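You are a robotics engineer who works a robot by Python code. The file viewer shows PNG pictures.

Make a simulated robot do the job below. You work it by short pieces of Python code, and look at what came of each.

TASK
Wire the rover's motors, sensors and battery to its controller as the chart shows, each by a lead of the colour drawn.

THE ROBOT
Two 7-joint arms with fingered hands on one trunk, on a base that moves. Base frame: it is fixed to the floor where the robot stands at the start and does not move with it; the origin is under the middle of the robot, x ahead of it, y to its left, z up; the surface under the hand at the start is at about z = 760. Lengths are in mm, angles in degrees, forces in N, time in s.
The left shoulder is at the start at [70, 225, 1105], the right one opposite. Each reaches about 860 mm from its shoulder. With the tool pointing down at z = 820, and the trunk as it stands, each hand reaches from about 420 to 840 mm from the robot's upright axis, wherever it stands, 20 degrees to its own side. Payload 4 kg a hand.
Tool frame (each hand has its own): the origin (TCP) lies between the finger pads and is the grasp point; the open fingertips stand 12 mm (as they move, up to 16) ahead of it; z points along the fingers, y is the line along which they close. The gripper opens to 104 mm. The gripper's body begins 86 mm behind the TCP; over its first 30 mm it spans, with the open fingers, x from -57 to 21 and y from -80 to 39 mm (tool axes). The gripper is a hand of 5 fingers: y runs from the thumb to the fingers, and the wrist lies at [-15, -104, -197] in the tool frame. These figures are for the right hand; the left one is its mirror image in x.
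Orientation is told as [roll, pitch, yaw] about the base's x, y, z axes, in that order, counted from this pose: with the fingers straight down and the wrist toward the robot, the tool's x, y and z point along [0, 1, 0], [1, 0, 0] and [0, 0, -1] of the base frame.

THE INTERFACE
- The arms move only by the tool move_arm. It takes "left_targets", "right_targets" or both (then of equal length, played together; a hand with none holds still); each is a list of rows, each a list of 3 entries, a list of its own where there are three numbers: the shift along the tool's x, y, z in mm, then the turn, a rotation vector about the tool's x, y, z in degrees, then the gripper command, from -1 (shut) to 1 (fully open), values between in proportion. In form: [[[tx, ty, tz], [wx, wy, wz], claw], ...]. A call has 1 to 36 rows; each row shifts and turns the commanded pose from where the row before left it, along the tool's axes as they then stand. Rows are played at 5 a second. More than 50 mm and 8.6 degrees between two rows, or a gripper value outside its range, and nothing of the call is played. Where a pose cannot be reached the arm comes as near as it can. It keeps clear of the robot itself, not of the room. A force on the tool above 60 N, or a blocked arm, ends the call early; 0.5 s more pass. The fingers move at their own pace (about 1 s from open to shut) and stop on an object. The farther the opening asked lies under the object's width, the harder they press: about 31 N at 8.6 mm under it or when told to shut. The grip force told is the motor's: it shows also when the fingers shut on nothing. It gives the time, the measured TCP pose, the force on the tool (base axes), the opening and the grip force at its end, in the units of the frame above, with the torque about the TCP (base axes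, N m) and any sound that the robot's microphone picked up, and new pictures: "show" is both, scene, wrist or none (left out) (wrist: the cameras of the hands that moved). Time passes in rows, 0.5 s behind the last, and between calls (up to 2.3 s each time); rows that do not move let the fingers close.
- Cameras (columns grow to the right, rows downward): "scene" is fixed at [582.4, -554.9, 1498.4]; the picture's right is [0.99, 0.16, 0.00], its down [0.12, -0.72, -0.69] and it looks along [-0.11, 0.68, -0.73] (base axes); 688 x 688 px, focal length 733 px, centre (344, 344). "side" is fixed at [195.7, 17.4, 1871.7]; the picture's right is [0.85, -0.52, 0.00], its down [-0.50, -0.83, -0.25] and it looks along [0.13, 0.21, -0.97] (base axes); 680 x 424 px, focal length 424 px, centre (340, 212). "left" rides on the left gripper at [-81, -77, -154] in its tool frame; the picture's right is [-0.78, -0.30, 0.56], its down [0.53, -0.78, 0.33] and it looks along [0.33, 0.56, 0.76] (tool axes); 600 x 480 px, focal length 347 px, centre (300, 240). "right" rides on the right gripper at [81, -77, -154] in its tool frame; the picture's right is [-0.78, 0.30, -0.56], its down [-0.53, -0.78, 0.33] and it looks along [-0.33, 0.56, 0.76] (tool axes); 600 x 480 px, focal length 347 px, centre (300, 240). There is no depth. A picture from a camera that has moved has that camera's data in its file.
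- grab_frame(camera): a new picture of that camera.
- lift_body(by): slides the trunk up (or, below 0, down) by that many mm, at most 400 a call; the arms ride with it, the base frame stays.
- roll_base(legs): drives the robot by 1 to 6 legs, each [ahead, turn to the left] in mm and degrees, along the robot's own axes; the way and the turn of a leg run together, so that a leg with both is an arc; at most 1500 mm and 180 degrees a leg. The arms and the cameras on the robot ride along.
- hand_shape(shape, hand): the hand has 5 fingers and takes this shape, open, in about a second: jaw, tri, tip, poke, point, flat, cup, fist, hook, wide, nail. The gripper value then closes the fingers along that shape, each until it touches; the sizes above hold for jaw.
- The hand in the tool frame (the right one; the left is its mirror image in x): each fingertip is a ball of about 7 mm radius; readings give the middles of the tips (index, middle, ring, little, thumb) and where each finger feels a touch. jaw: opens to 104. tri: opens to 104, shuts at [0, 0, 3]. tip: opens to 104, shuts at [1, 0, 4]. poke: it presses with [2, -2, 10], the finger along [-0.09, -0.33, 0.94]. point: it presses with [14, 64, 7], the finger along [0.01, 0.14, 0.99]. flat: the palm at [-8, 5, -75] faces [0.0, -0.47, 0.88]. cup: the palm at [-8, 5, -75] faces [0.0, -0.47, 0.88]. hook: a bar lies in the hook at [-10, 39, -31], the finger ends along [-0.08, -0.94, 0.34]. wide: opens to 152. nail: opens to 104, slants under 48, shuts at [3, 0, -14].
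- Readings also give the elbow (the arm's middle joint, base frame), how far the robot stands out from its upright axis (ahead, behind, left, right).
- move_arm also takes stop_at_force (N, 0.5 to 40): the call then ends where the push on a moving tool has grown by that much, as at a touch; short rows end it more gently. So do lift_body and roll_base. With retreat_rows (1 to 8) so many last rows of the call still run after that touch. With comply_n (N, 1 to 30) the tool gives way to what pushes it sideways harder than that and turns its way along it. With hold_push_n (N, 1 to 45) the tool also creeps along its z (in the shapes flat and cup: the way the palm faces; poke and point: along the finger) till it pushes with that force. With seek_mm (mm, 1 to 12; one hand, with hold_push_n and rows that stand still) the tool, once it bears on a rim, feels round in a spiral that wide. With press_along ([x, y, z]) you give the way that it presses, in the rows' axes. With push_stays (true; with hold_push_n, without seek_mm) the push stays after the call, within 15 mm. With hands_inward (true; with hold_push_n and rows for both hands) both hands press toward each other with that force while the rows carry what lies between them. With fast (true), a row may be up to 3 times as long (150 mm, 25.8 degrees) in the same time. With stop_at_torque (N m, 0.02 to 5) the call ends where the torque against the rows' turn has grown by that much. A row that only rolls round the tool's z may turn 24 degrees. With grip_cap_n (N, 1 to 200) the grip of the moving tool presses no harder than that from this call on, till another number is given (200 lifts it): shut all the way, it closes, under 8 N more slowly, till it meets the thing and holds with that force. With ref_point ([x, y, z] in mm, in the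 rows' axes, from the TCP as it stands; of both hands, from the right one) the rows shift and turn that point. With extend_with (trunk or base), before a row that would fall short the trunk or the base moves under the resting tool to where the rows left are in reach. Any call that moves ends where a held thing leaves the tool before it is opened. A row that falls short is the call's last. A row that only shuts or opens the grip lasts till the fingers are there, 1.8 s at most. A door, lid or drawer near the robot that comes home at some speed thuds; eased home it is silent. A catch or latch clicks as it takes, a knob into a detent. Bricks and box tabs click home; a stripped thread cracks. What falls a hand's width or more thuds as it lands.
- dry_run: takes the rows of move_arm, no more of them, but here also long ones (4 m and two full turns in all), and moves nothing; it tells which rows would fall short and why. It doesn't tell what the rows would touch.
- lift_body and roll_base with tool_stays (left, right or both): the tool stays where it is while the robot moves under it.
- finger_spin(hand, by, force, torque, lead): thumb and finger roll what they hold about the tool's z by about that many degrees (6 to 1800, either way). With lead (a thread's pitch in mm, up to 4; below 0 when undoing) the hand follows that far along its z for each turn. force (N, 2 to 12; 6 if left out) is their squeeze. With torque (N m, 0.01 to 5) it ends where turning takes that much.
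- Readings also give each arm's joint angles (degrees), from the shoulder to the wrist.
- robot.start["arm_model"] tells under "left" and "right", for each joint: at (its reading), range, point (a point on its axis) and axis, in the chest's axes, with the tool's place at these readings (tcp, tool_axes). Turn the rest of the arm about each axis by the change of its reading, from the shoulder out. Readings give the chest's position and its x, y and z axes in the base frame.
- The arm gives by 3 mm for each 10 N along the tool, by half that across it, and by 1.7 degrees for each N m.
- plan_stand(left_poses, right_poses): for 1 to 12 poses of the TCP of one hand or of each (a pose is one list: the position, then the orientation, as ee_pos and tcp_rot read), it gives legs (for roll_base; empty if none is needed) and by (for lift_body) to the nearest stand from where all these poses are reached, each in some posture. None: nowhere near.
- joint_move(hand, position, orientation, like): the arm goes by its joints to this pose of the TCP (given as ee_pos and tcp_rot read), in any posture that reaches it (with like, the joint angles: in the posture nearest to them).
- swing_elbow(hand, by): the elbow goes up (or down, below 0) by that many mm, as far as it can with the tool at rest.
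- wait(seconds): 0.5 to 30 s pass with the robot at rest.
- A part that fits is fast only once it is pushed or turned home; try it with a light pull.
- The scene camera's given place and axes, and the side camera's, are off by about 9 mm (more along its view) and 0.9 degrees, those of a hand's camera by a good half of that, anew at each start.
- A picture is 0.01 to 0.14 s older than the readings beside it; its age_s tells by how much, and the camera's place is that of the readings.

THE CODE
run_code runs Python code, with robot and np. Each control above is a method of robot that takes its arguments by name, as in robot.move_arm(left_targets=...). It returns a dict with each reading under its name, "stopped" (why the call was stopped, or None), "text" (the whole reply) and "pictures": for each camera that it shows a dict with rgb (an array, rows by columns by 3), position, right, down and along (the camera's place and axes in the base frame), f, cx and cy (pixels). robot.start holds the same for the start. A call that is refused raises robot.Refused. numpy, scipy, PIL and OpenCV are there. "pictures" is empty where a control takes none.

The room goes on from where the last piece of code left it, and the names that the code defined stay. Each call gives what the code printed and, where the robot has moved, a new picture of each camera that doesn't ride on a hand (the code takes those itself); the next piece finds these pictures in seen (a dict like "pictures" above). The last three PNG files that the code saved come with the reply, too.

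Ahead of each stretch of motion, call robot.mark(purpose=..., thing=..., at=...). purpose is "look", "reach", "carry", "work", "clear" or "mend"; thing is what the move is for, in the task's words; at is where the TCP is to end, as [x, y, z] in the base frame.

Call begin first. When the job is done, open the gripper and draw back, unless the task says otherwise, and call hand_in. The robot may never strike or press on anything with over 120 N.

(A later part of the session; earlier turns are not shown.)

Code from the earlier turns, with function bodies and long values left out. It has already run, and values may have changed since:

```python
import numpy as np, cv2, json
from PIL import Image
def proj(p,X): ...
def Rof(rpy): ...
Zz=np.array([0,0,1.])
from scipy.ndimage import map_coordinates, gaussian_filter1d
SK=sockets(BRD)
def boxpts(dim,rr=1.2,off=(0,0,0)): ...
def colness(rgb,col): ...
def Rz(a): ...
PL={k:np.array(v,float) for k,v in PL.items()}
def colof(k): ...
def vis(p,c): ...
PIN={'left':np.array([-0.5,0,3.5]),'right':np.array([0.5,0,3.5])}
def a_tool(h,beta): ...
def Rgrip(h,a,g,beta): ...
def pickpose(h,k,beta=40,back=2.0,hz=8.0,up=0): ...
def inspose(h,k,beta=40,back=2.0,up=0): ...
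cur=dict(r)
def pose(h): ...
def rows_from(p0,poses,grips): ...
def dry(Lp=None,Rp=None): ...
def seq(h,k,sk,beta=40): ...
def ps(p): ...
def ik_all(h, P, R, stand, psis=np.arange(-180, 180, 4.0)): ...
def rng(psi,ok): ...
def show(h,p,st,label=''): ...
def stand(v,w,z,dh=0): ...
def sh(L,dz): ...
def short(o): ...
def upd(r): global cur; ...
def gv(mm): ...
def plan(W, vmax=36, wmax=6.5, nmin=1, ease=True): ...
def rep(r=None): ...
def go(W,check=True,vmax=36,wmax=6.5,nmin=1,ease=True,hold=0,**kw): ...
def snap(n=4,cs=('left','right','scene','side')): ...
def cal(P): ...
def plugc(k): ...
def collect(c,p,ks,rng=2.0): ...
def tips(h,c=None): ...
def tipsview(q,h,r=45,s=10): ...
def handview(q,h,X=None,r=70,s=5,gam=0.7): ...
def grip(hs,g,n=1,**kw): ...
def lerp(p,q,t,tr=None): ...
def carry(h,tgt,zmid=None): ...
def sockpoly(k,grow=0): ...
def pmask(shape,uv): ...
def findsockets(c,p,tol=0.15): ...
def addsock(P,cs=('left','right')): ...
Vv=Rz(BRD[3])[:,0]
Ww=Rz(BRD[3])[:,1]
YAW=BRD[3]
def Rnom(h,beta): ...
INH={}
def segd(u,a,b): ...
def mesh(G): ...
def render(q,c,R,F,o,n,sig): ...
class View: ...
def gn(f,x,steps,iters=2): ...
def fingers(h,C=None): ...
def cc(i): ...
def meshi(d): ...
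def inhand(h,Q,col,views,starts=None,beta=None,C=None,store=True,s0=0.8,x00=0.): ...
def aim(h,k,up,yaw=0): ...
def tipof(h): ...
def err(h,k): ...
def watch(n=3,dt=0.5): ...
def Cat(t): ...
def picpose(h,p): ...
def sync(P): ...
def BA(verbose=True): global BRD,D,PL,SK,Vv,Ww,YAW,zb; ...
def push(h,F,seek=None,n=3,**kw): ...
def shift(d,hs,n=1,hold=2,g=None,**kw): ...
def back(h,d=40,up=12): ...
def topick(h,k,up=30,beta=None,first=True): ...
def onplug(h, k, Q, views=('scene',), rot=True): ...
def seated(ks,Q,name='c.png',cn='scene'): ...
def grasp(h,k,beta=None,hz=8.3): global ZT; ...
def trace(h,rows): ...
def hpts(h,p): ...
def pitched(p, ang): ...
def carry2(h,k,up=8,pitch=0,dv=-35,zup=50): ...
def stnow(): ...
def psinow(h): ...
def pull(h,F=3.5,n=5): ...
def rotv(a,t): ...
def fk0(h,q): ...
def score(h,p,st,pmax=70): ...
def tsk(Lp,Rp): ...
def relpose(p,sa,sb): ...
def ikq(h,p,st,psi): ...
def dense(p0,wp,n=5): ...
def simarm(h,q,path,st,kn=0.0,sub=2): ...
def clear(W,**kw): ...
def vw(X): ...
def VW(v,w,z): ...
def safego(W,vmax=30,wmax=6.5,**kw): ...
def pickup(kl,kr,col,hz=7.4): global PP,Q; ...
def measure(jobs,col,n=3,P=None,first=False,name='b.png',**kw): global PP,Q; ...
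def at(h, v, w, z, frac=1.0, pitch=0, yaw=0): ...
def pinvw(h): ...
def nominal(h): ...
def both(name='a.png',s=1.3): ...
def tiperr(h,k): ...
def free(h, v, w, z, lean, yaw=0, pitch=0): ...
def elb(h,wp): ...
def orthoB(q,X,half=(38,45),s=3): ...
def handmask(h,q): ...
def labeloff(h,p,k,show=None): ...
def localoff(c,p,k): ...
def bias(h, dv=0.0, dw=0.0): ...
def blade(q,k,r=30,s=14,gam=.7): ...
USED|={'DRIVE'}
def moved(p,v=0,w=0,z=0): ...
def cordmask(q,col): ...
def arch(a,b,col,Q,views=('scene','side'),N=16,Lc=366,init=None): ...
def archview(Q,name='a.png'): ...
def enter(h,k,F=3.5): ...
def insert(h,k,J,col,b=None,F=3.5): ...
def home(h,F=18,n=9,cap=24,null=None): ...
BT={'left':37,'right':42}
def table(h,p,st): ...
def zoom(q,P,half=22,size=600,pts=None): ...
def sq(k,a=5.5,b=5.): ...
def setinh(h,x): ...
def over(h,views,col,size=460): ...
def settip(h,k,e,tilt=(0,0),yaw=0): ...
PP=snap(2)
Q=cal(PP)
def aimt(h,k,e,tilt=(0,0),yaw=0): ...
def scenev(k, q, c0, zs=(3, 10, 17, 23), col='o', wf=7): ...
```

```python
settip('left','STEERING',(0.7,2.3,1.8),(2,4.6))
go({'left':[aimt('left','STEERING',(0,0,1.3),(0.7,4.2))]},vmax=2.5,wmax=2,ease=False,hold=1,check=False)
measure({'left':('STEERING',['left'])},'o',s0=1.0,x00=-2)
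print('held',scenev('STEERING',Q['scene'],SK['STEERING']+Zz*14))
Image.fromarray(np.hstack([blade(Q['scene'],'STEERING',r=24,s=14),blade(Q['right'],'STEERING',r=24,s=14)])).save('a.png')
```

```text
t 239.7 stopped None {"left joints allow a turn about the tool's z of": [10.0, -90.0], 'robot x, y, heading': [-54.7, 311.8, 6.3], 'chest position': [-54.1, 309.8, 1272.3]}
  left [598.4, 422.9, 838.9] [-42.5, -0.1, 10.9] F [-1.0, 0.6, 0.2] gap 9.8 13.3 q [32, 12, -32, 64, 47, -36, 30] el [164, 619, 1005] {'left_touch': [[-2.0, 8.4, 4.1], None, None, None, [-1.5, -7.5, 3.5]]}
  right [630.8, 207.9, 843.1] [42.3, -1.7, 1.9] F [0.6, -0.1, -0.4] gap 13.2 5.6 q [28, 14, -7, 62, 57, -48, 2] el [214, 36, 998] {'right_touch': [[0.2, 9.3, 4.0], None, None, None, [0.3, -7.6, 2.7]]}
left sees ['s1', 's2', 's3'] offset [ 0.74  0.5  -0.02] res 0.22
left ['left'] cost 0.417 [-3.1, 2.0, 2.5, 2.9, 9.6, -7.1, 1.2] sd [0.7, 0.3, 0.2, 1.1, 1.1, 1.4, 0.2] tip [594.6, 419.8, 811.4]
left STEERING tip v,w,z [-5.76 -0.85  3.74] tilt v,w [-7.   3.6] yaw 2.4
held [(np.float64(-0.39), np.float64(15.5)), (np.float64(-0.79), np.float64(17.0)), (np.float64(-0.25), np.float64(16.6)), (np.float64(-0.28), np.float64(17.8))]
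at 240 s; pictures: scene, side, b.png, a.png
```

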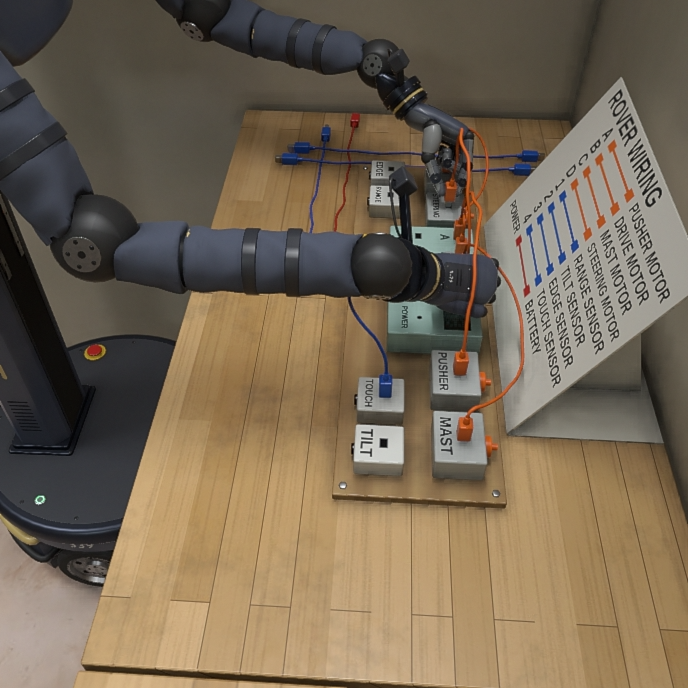

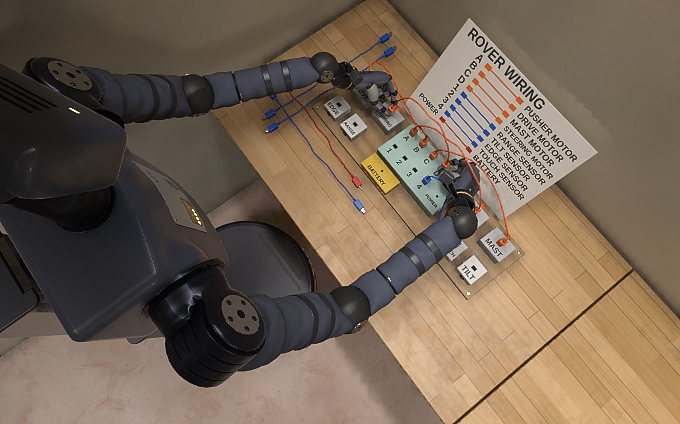

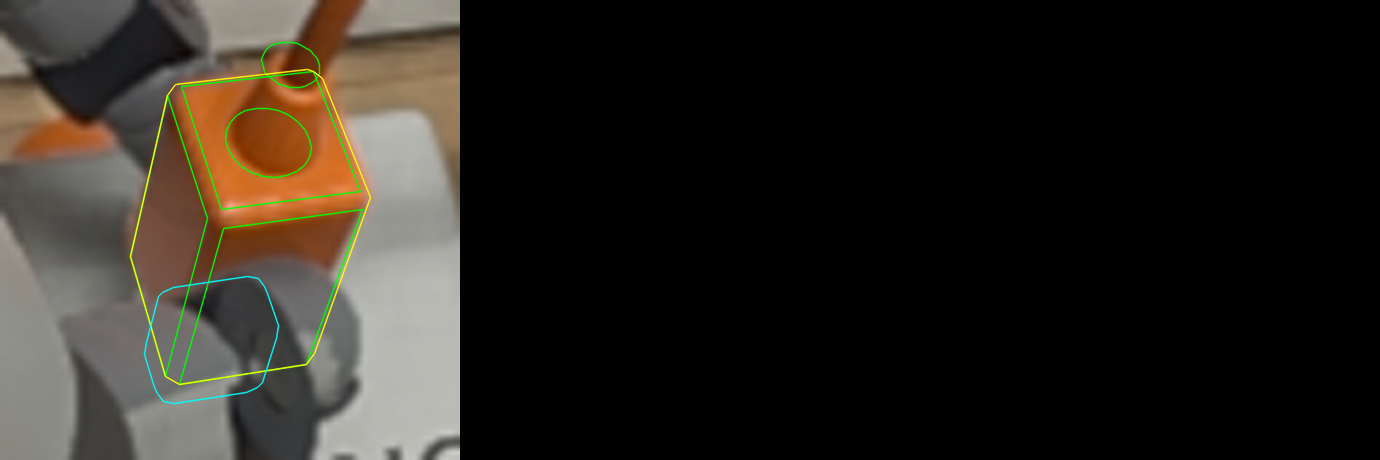

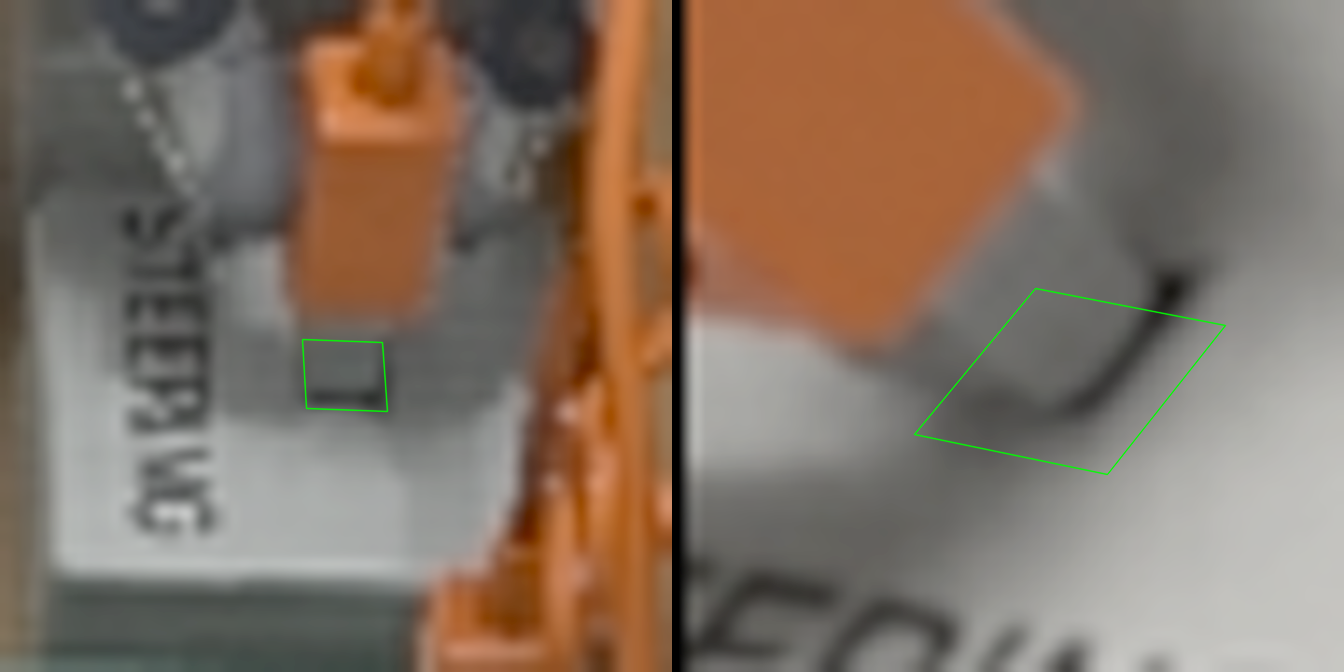

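```python
settip('left','STEERING',(-1.1,-0.7,1.5),(-1,3.8))
robot.mark(purpose='work',thing='orange lead plug into STEERING motor socket',at=(pose('left')[0]-Zz*14).tolist())
P,R=pose('left');d=VW(1.1,0.7,0)
r=go({'left':[(P+d-Zz*.7,R),(P+d-Zz*4.5,R),(P+d+Ww*1.0-Zz*7.5,R)]},vmax=1.3,wmax=2,ease=False,stop_at_force=2.8,check=False)
print(tiperr('left','STEERING'))
measure({'left':('STEERING',['left','scene'])},'o',s0=1.0,x00=-2,first=True)
Image.fromarray(np.hstack([blade(Q['scene'],'STEERING',r=24,s=14),blade(Q['right'],'STEERING',r=24,s=14)])).save('a.png')
```

```text
t 242.5 stopped stopped in row 7 (left hand): the force on the tool changed by as much as was asked; the commanded pose now lies on the row's line, as far along as the tool got {"left joints allow a turn about the tool's z of": [10.0, -90.0], 'robot x, y, heading': [-54.7, 311.8, 6.3], 'chest position': [-54.3, 309.6, 1272.3], 'stopped in row 7 (left hand)': "the force on the tool changed by as much as was asked; the commanded pose now lies on the row's line, as far along as the tool got"}
  left [598.3, 422.7, 832.0] [-42.4, -0.1, 10.9] F [-0.1, -0.3, 1.0] gap 9.7 13.3 q [32, 12, -32, 63, 48, -36, 29] el [169, 617, 1004] {'left_touch': [[-1.6, 7.7, 4.3], None, None, None, [-0.2, -8.4, 2.3]]}
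  right [630.6, 207.8, 843.1] [42.3, -1.7, 1.9] F [-0.5, -0.4, 0.6] gap 13.2 6.1 q [28, 14, -7, 62, 57, -48, 2] el [214, 36, 998] {'right_touch': [[0.6, 8.9, 4.7], None, None, None, [0.4, -6.7, 3.6]]}
[-0.87844887 -0.64832898 -3.60670758]
left sees ['s1', 's2'] offset [ 0.03  0.61 -0.12] res 0.16
left ['left', 'scene'] cost 0.503 [-2.0, 1.0, 1.4, 6.1, 7.7, -2.6, 1.5, 0.7, 0.1] sd [0.4, 0.2, 0.1, 0.9, 0.8, 1.0, 0.2] tip [597.7, 421.2, 804.5]
left STEERING tip v,w,z [-2.52  0.26 -3.18] tilt v,w [-2.2  2.2] yaw -0.9
at 243 s; pictures: scene, side, b.png, a.png
```

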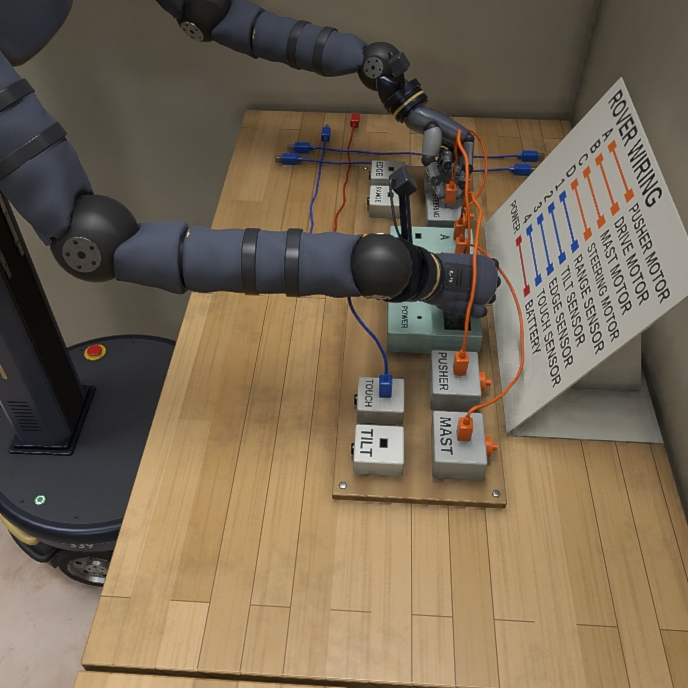

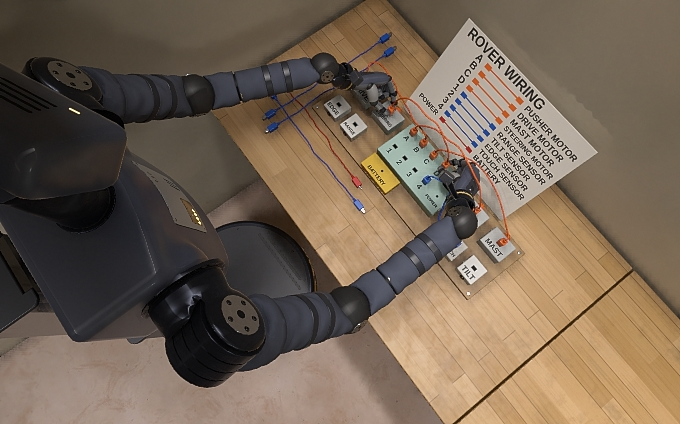

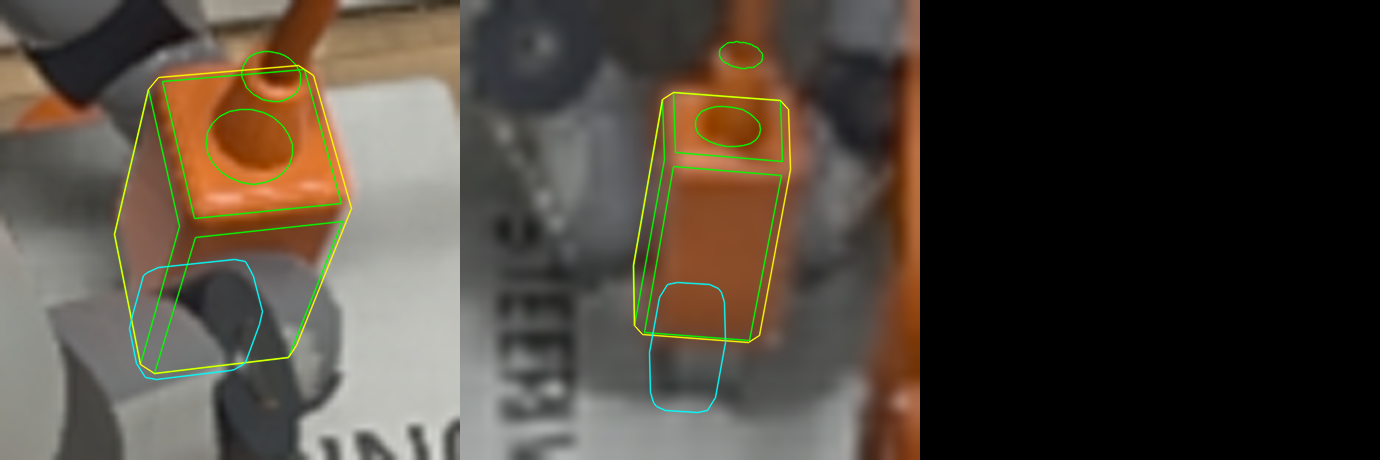

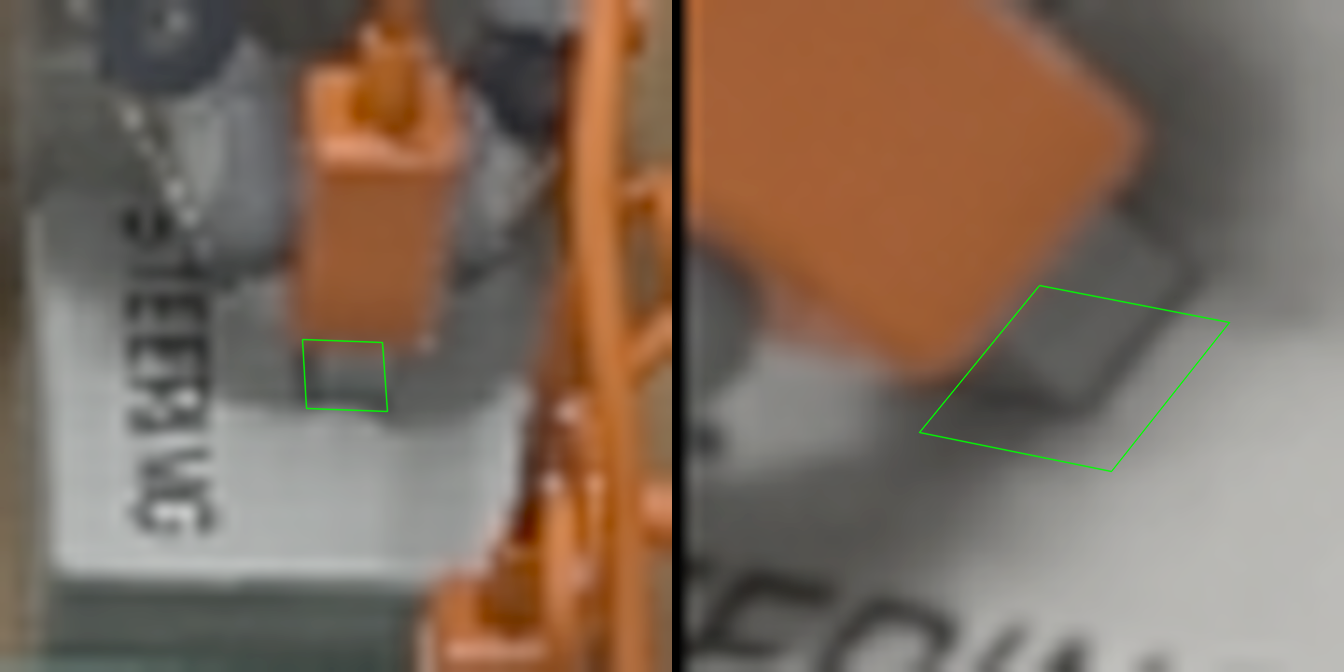

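```python
hd=home('left',17,n=9,cap=24,null=[0,2.5])
if hd and 'snap' in hd: pull('left',2.2,6);USED.add('STEERING')
measure({'right':('D',['right'])},'o',s0=1.0)
print('held',scenev('STEERING',Q['scene'],SK['STEERING']))
Image.fromarray(np.hstack([blade(Q['scene'],'STEERING',r=24,s=14),blade(Q['right'],'STEERING',r=24,s=14)])).save('a.png')
```

```text
left home: heard None F [-3.5, -0.7, 16.4] grip 23.8 sank 5.6 z 825.8 None rot [-42.5, -0.8, 10.7]
right sees ['s1', 's2', 's3', 'POWER'] offset [-0.17  0.15  0.02] res 0.12
right ['right'] cost 0.430 [-0.7, 0.6, -0.4, -3.2, -0.9, -1.8, 0.7] sd [0.7, 0.3, 0.2, 1.2, 0.8, 1.4, 0.2] tip [628.1, 211.0, 815.4]
right D tip v,w,z [-2.88 -0.88  3.74] tilt v,w [-0.1 -0.7] yaw -0.2
held [(np.float64(0.58), np.float64(16.9)), (np.float64(0.35), np.float64(17.6)), (np.float64(0.75), np.float64(16.8)), (np.float64(1.06), np.float64(16.4))]
at 245 s; pictures: scene, side, b.png, a.png
```

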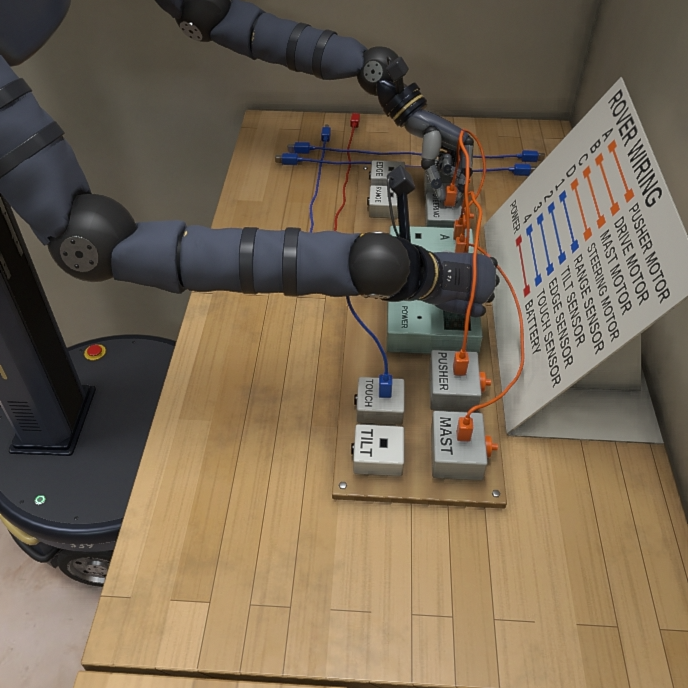

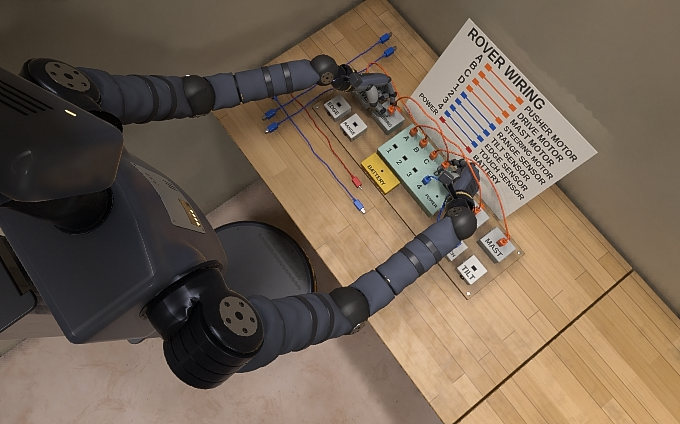

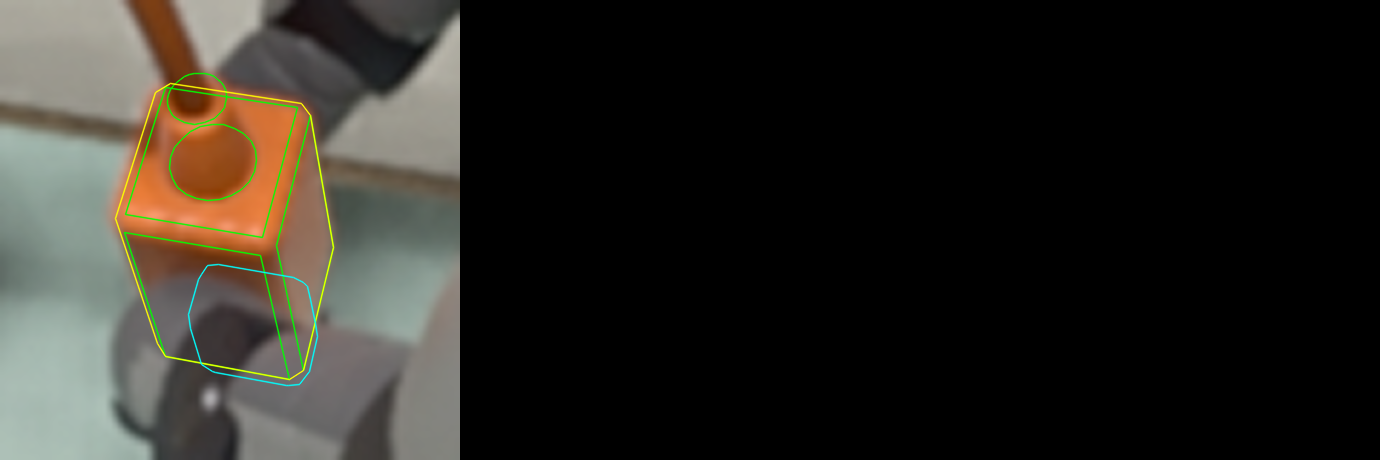

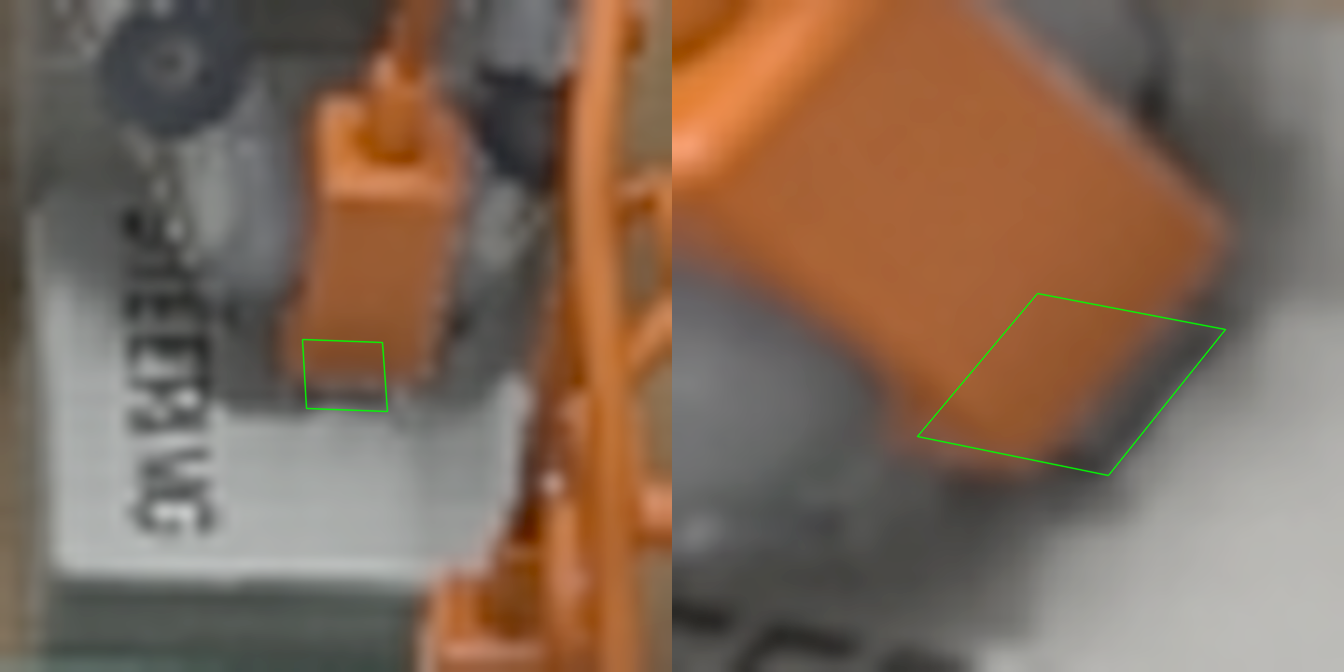

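```python
hd=home('left',19,n=8,cap=26,null=[-4.0,-0.5])
print('held',scenev('STEERING',cal(snap(2,('scene',)))['scene'],SK['STEERING']))
if hd and 'snap' in hd: pull('left',2.2,6);USED.add('STEERING')
measure({'right':('D',['right'])},'o',s0=1.0)
Image.fromarray(np.hstack([blade(Q['scene'],'STEERING',r=24,s=14),blade(Q['right'],'STEERING',r=24,s=14)])).save('a.png')
```

```text
left home: heard snap F [-3.1, -0.6, 18.4] grip 26.4 sank 3.5 z 822.1 None rot [-41.9, -1.1, 10.7]
held [(np.float64(0.05), np.float64(16.0)), (np.float64(0.34), np.float64(16.9)), (np.float64(0.5), np.float64(16.2)), (np.float64(0.58), np.float64(16.8))]
left pull: force [1.9, -1.9, -2.5] [0.42, -2.07, 1.63] rose 2.5 None None
right sees ['s1', 's2', 's3', 'POWER'] offset [ 0.6   0.33 -0.04] res 0.38
right ['right'] cost 0.393 [-0.8, 0.6, -0.5, -3.2, -1.3, -1.9, 0.6] sd [0.6, 0.3, 0.2, 1.2, 0.9, 1.3, 0.2] tip [630.7, 210.8, 813.7]
right D tip v,w,z [-0.26 -1.29  2.  ] tilt v,w [-0.3 -1.1] yaw -0.2
at 248 s; pictures: scene, side, b.png, a.png
```

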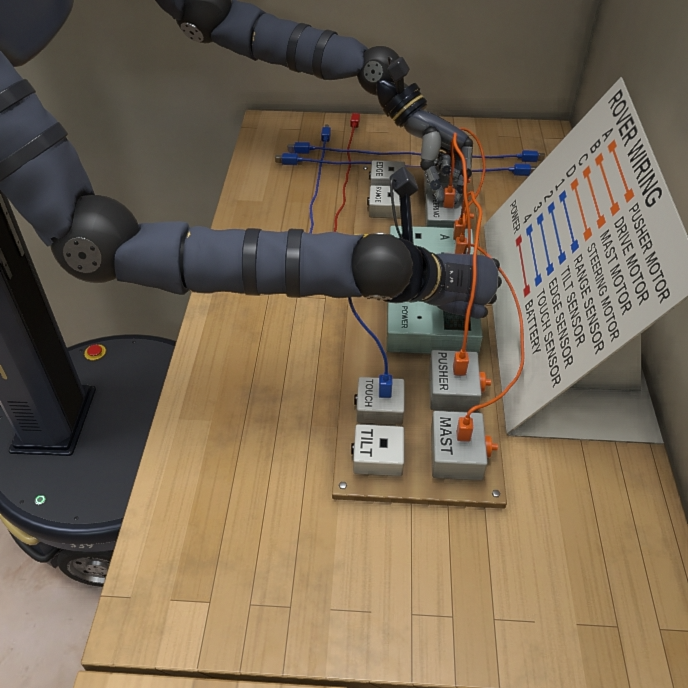

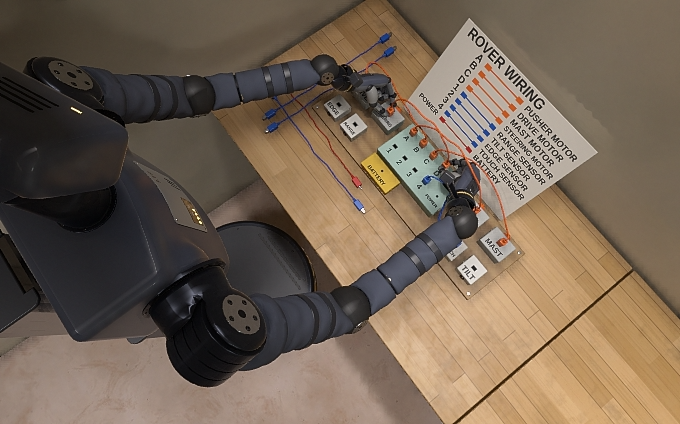

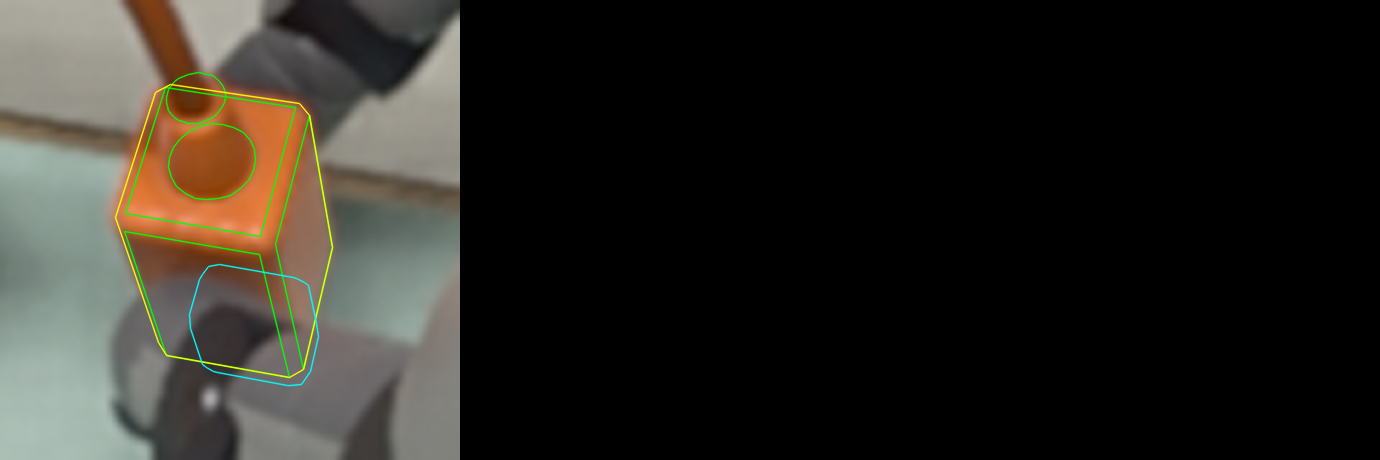

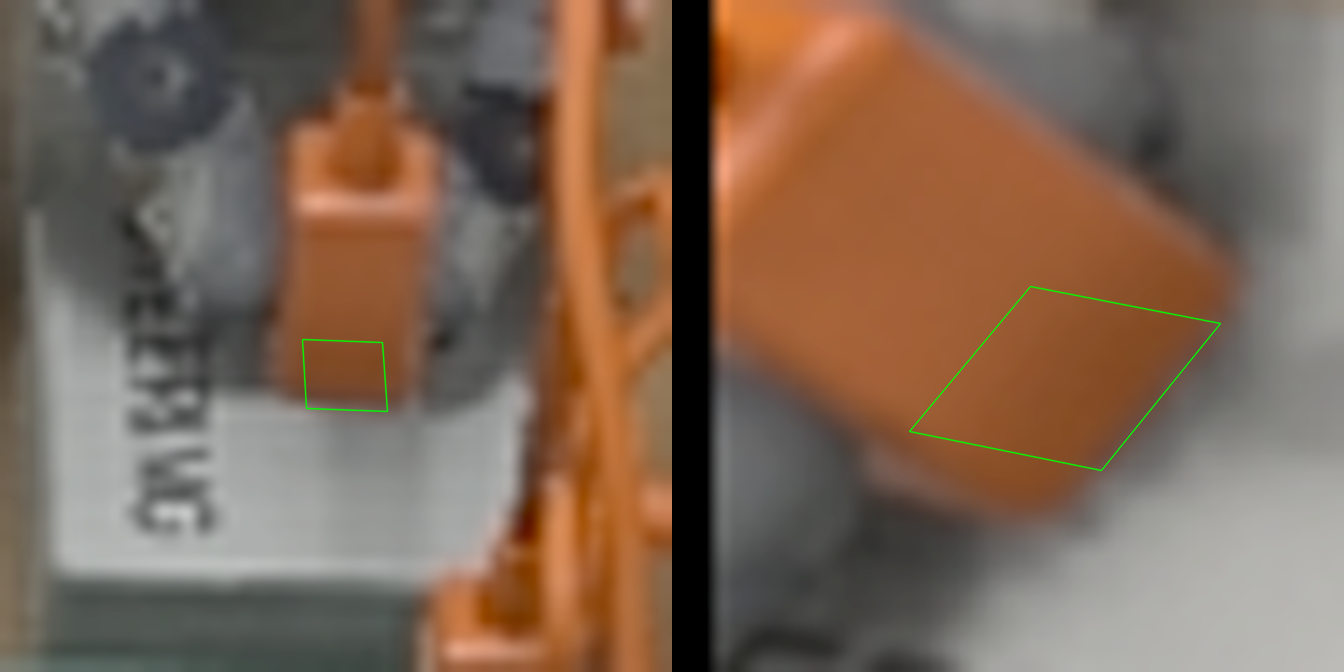

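```python
pl=pose('left')
W={'left':[moved(pl,-3,6,26),(VW(600,366,880)-(Rz(YAW+0)@Rof([-38,0,0]))@PIN['left'],Rz(YAW+0)@Rof([-38,0,0]))]}
robot.mark(purpose='clear',thing='orange lead plug in STEERING socket',at=W['left'][-1][0].tolist())
grip(['left'],gv(26))
safego(W,vmax=18,wmax=4)
J={'right':('D',['right','left'])}
measure(J,'o',s0=1.0)
Image.fromarray(np.hstack([blade(Q['left'],'D',r=24,s=14),cv2.resize(PP['left']['rgb'].astype(np.uint8),(840,672))])).save('a.png')
```

```text
t 249.7 stopped None {"left joints allow a turn about the tool's z of": [10.0, -90.0], 'robot x, y, heading': [-54.7, 311.8, 6.3], 'chest position': [-54.6, 309.7, 1270.4]}
  left [595.8, 423.7, 824.9] [-42.2, 0.1, 10.5] F [2.1, -0.8, 0.1] gap 25.6 0.1 q [32, 12, -32, 62, 48, -35, 28] el [170, 618, 1003] {'left_mean force': [1.92, -0.94, -0.3]}
  right [629.3, 208.7, 843.0] [42.3, -1.7, 1.9] F [0.4, -0.5, -0.1] gap 13.2 5.8 q [28, 14, -7, 62, 57, -48, 2] el [214, 36, 998] {'right_mean force': [0.01, -0.02, 0.27], 'right_touch': [[-0.2, 9.0, 4.7], None, None, None, [0.6, -7.2, 2.8]]}
6 rows; cam-cam 300 wr-wr 490 cam-other 326 pin-pin [216, 219, 221, 222, 223, 224] 224
   left cam zmin 1010 wall gap hand 177 elbow 43 margin 35 q end [30, 17, -33, 80, 43, -48, 35] el [214, 630, 1004]
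t 251.3 stopped None {"left joints allow a turn about the tool's z of": [80.0, -120.0], 'robot x, y, heading': [-54.7, 311.8, 6.3], 'chest position': [-54.8, 309.9, 1270.4]}
  left [564.6, 422.7, 884.5] [-38.0, -0.5, 5.9] F [0.4, -0.5, -0.2] gap 25.3 0.1 q [30, 17, -32, 80, 42, -48, 35] el [153, 648, 1001] {}
  right [629.2, 208.7, 843.2] [42.3, -1.7, 1.9] F [0.5, -0.9, -0.2] gap 13.2 6.3 q [28, 14, -7, 62, 57, -48, 2] el [214, 36, 998] {'right_touch': [[-0.5, 9.4, 3.8], None, None, None, [0.8, -7.0, 3.0]]}
left sees ['s1', 's2', 's3', 'BATTERY'] offset [-0.38  0.07  0.06] res 0.28
right sees ['s1', 's2', 's3', 'POWER'] offset [0.76 0.15 0.17] res 0.31
right ['right', 'left'] cost 0.425 [-0.7, 0.6, -0.5, -3.2, -0.3, -0.4, 0.6, -1.0, -0.5] sd [0.4, 0.2, 0.1, 0.9, 0.5, 0.4, 0.2] tip [631.0, 211.8, 813.9]
right D tip v,w,z [ 0.1  -0.35  2.19] tilt v,w [ 1.3 -0.1] yaw -0.2
at 251 s; pictures: scene, side, b.png, a.png
```

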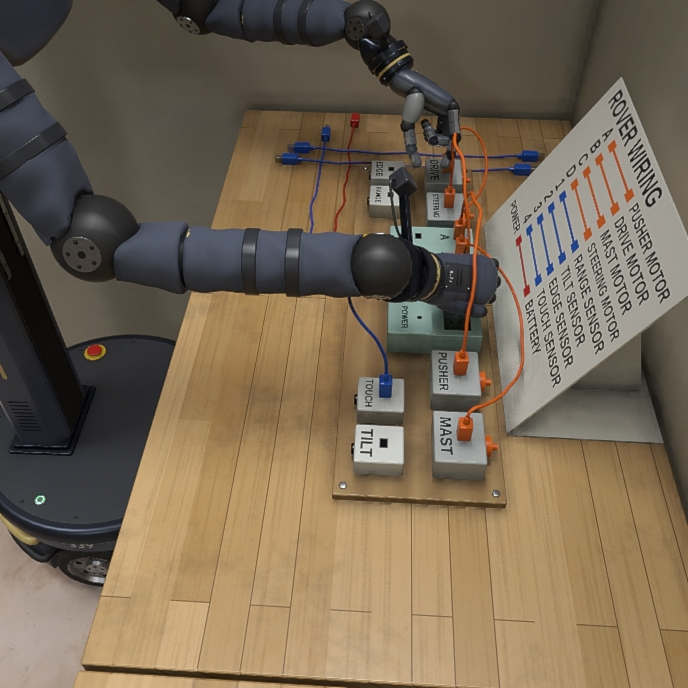

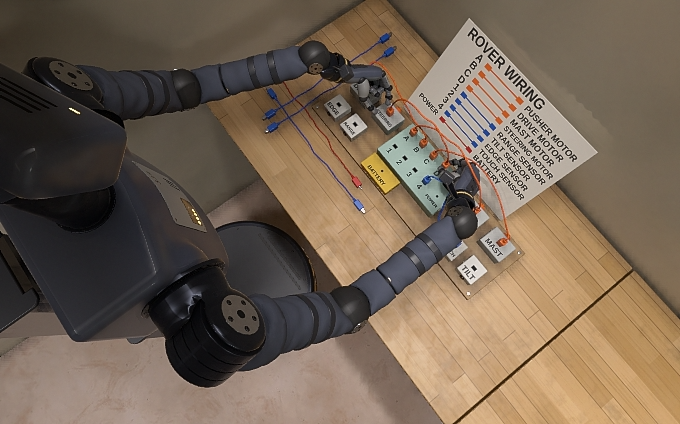

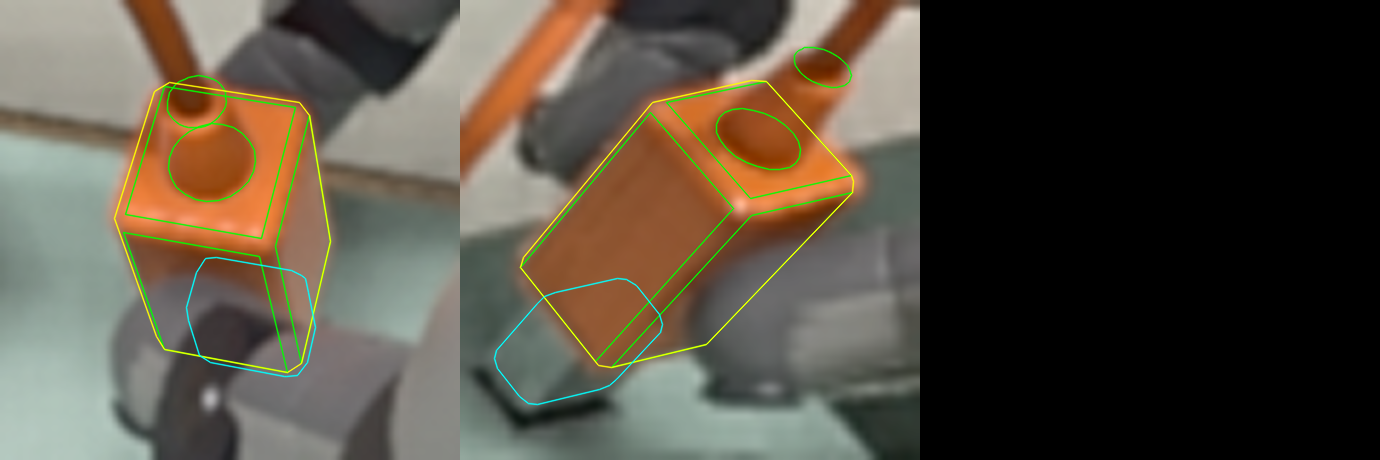

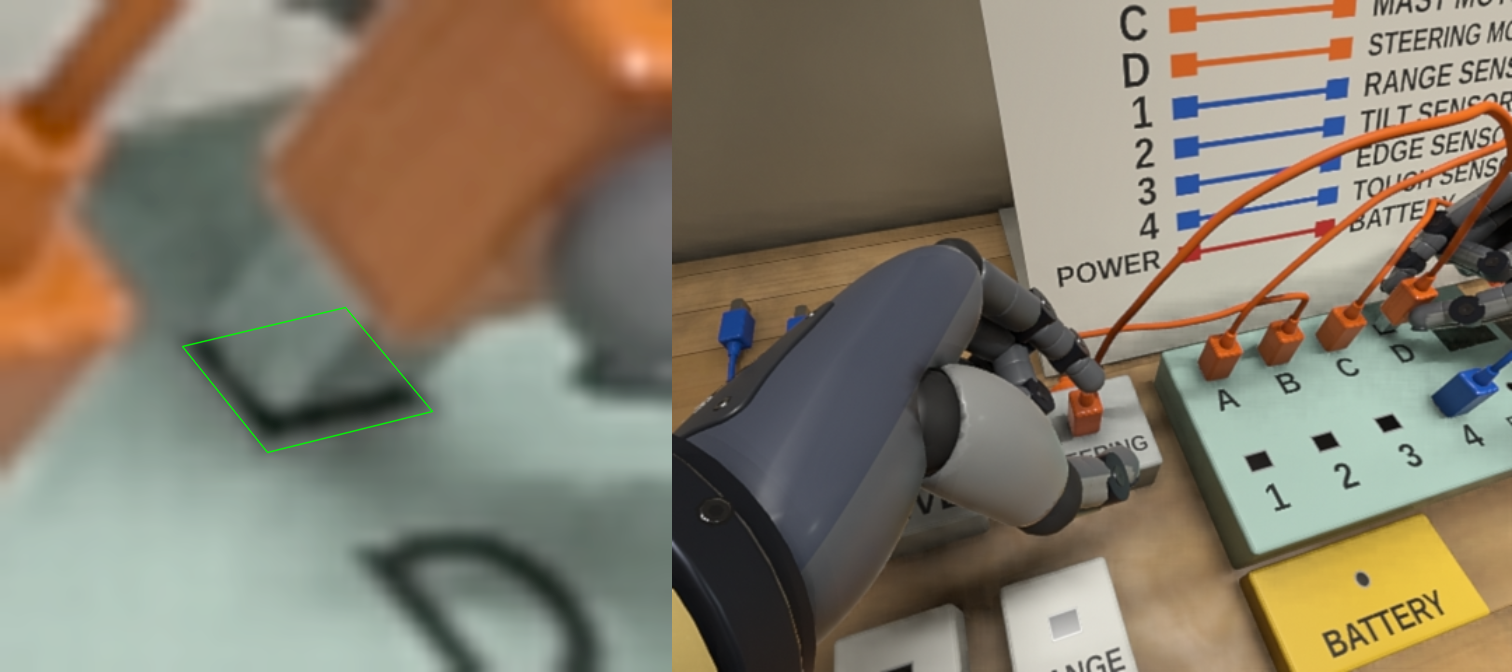

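```python
settip('right','D',(0.1,0.1,2.0),(1,0))
robot.mark(purpose='work',thing='orange lead plug into socket D',at=(pose('right')[0]-Zz*14).tolist())
r=enter('right','D',3.2)
measure(J,'o',s0=1.2);e=tiperr('right','D')
if e[2]<-2.5:
    hd=home('right',17,n=10,cap=24)
    measure(J,'o',s0=1.5)
Image.fromarray(blade(Q['left'],'D',r=24,s=14)).save('a.png')
```

```text
t 253.2 stopped stopped in row 6 (right hand): the force on the tool changed by as much as was asked; the commanded pose now lies on the row's line, as far along as the tool got {"right joints allow a turn about the tool's z of": [100.0, -40.0], 'robot x, y, heading': [-54.7, 311.8, 6.3], 'chest position': [-54.8, 309.9, 1270.4], 'stopped in row 6 (right hand)': "the force on the tool changed by as much as was asked; the commanded pose now lies on the row's line, as far along as the tool got"}
  left [565.0, 422.8, 884.4] [-38.2, -0.4, 5.8] F [0.2, -0.1, 0.2] gap 25.3 0.0 q [30, 17, -32, 80, 42, -48, 35] el [154, 647, 1005] {}
  right [629.3, 208.9, 836.9] [42.3, -1.7, 1.9] F [0.3, 0.6, -0.5] gap 14.0 11.8 q [28, 14, -7, 61, 58, -48, 1] el [218, 35, 998] {'right_touch': [[1.4, 8.7, 3.2], None, None, None, [1.3, -7.4, 3.6]]}
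left sees ['s1', 's2', 's3', 'BATTERY'] offset [-0.21  0.21  0.05] res 0.26
right sees ['s1', 's2', 's3', 'POWER'] offset [0.24 0.62 0.02] res 0.15
right ['right', 'left'] cost 0.375 [-0.8, 1.0, -0.7, -2.5, -0.3, -1.8, 0.9, -1.1, -0.8] sd [0.4, 0.2, 0.1, 0.9, 0.5, 0.4, 0.2] tip [630.4, 211.9, 808.5]
right D tip v,w,z [-0.41 -0.17 -3.21] tilt v,w [-0.1 -0. ] yaw -1.0
right home: heard snap F [-3.2, -2.2, 15.2] grip 24.2 sank 12.5 z 825.2 None rot [42.8, -2.3, 1.8]
left sees ['s1', 's2', 's3', 'BATTERY'] offset [-1.18  1.66 -0.43] res 0.2
right sees ['s1', 's2', 's3'] offset [ 1.61 -0.73 -0.2 ] res 0.37
right ['right', 'left'] cost 0.364 [-2.1, 0.9, -0.6, -1.3, -0.0, -1.5, 1.0, -0.7, -0.3] sd [0.4, 0.2, 0.1, 1.1, 0.5, 0.5, 0.2] tip [631.2, 212.7, 799.1]
right D tip v,w,z [  0.43   0.55 -12.64] tilt v,w [0.9 0.6] yaw -2.3
at 255 s; pictures: scene, side, b.png, a.png
```

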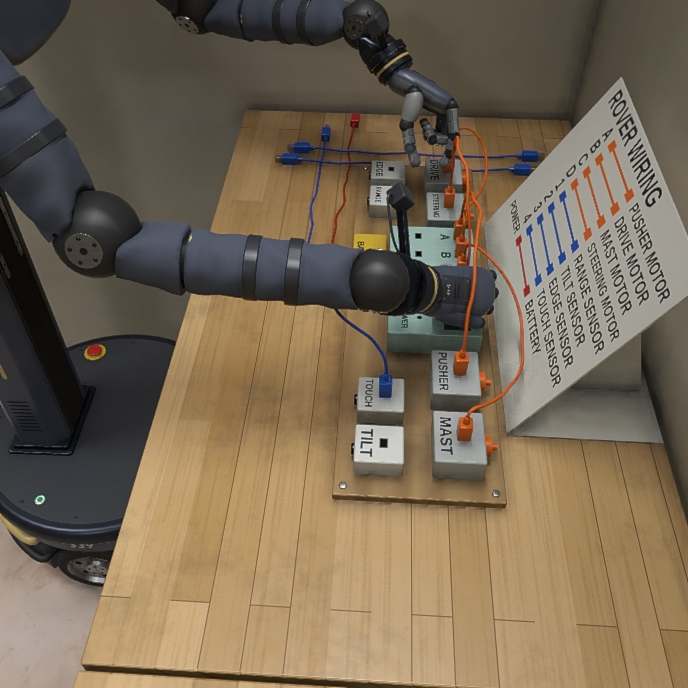

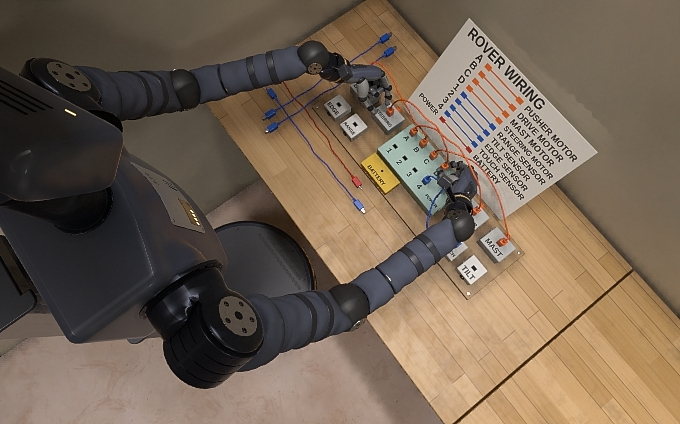

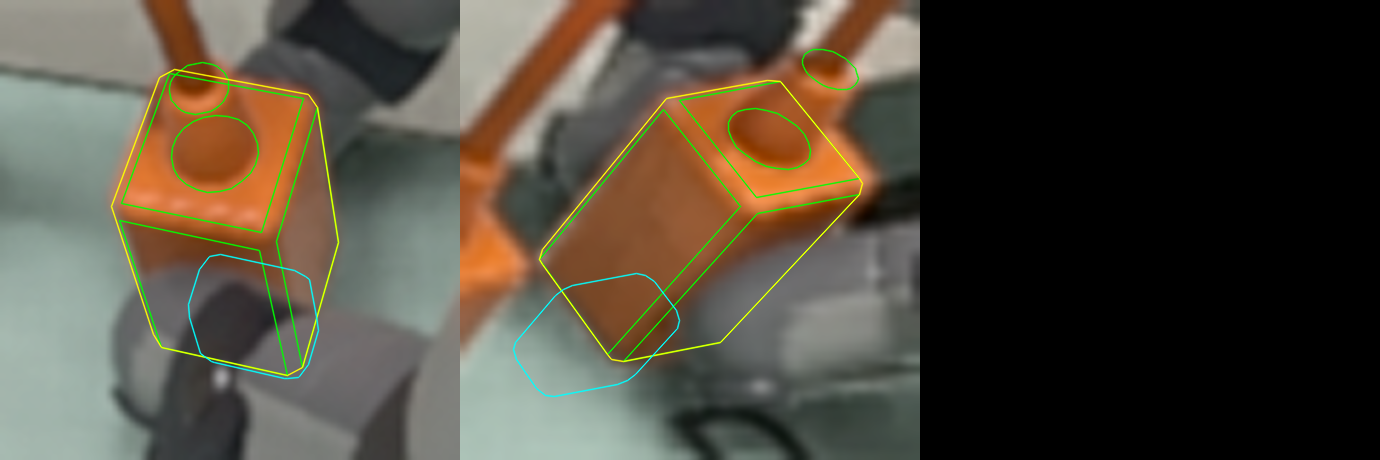

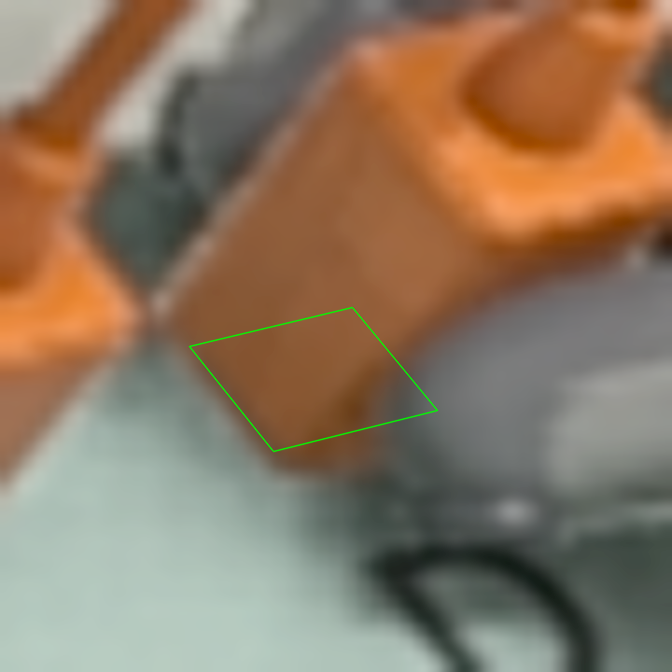

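```python
robot.mark(purpose='work',thing='orange lead plug in socket D (light pull check)',at=pose('right')[0].tolist())
pull('right',2.2,6);USED.add('D')
PP=snap(4);sync(PP);Q=cal(PP)
def toolview(q,h,x0,yr=(-70,70),zr=(-130,25),s=6):
    P,R=pose(h);ys=np.arange(yr[0],yr[1],1/s);zs=np.arange(zr[0],zr[1],1/s);Y,Z_=np.meshgrid(ys,zs)
    X=P+np.stack([np.full_like(Y,x0),Y,Z_],-1).reshape(-1,3)@R.T;uv=(proj(q,X)-.5).reshape(*Y.shape,2).astype(np.float32)
    im=cv2.remap(q['rgb'].astype(np.float32),uv[...,0],uv[...,1],cv2.INTER_CUBIC);im=(255*np.clip(im/255,0,1)**.7).astype(np.uint8).copy()
    for y in range(yr[0]+10,yr[1],20):
        for z in range(zr[0]+10,zr[1],20):
            u=(int((y-yr[0])*s),int((z-zr[0])*s));cv2.drawMarker(im,u,(0,255,0),0,7);cv2.putText(im,'%d,%d'%(y,z),(u[0]+3,u[1]-3),0,.3,(255,255,0))
    print('view dir in tool',(R.T@(P-q['position'])/np.linalg.norm(P-q['position'])).round(2));return im
Image.fromarray(toolview(Q['scene'],'left',15)).save('a.png')
print(cur['left_fingertips'],{k:PL[k].round(1).tolist() for k in PL if k[0] in 'BR'},YAW)
```

```text
right pull: force [-0.9, -1.0, -5.0] [-1.28, -0.98, 0.49] rose 1.3 None None
view dir in tool [ 0.99  0.07 -0.1 ]
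[[0.3, 19.5, 4.0], [8.4, -3.2, -47.3], [25.4, -7.1, -55.2], [35.5, -8.6, -62.0], [0.0, -21.3, 2.1]] {'B1L': [414.9, 167.8, 92.8], 'B1R': [429.2, -246.1, -88.3], 'B2L': [360.4, 667.6, 96.2], 'B2R': [396.3, 252.4, -83.7], 'RL': [407.4, 726.0, 90.8], 'RR': [426.5, 311.2, -87.0], 'B3N': [310.3, 573.5, 184.9], 'B3F': [724.7, 605.4, 3.5], 'B4N': [324.9, 613.6, 185.3], 'B4F': [738.9, 652.0, 3.9]} 5.345883530284684
at 257 s; pictures: scene, side, a.png
```

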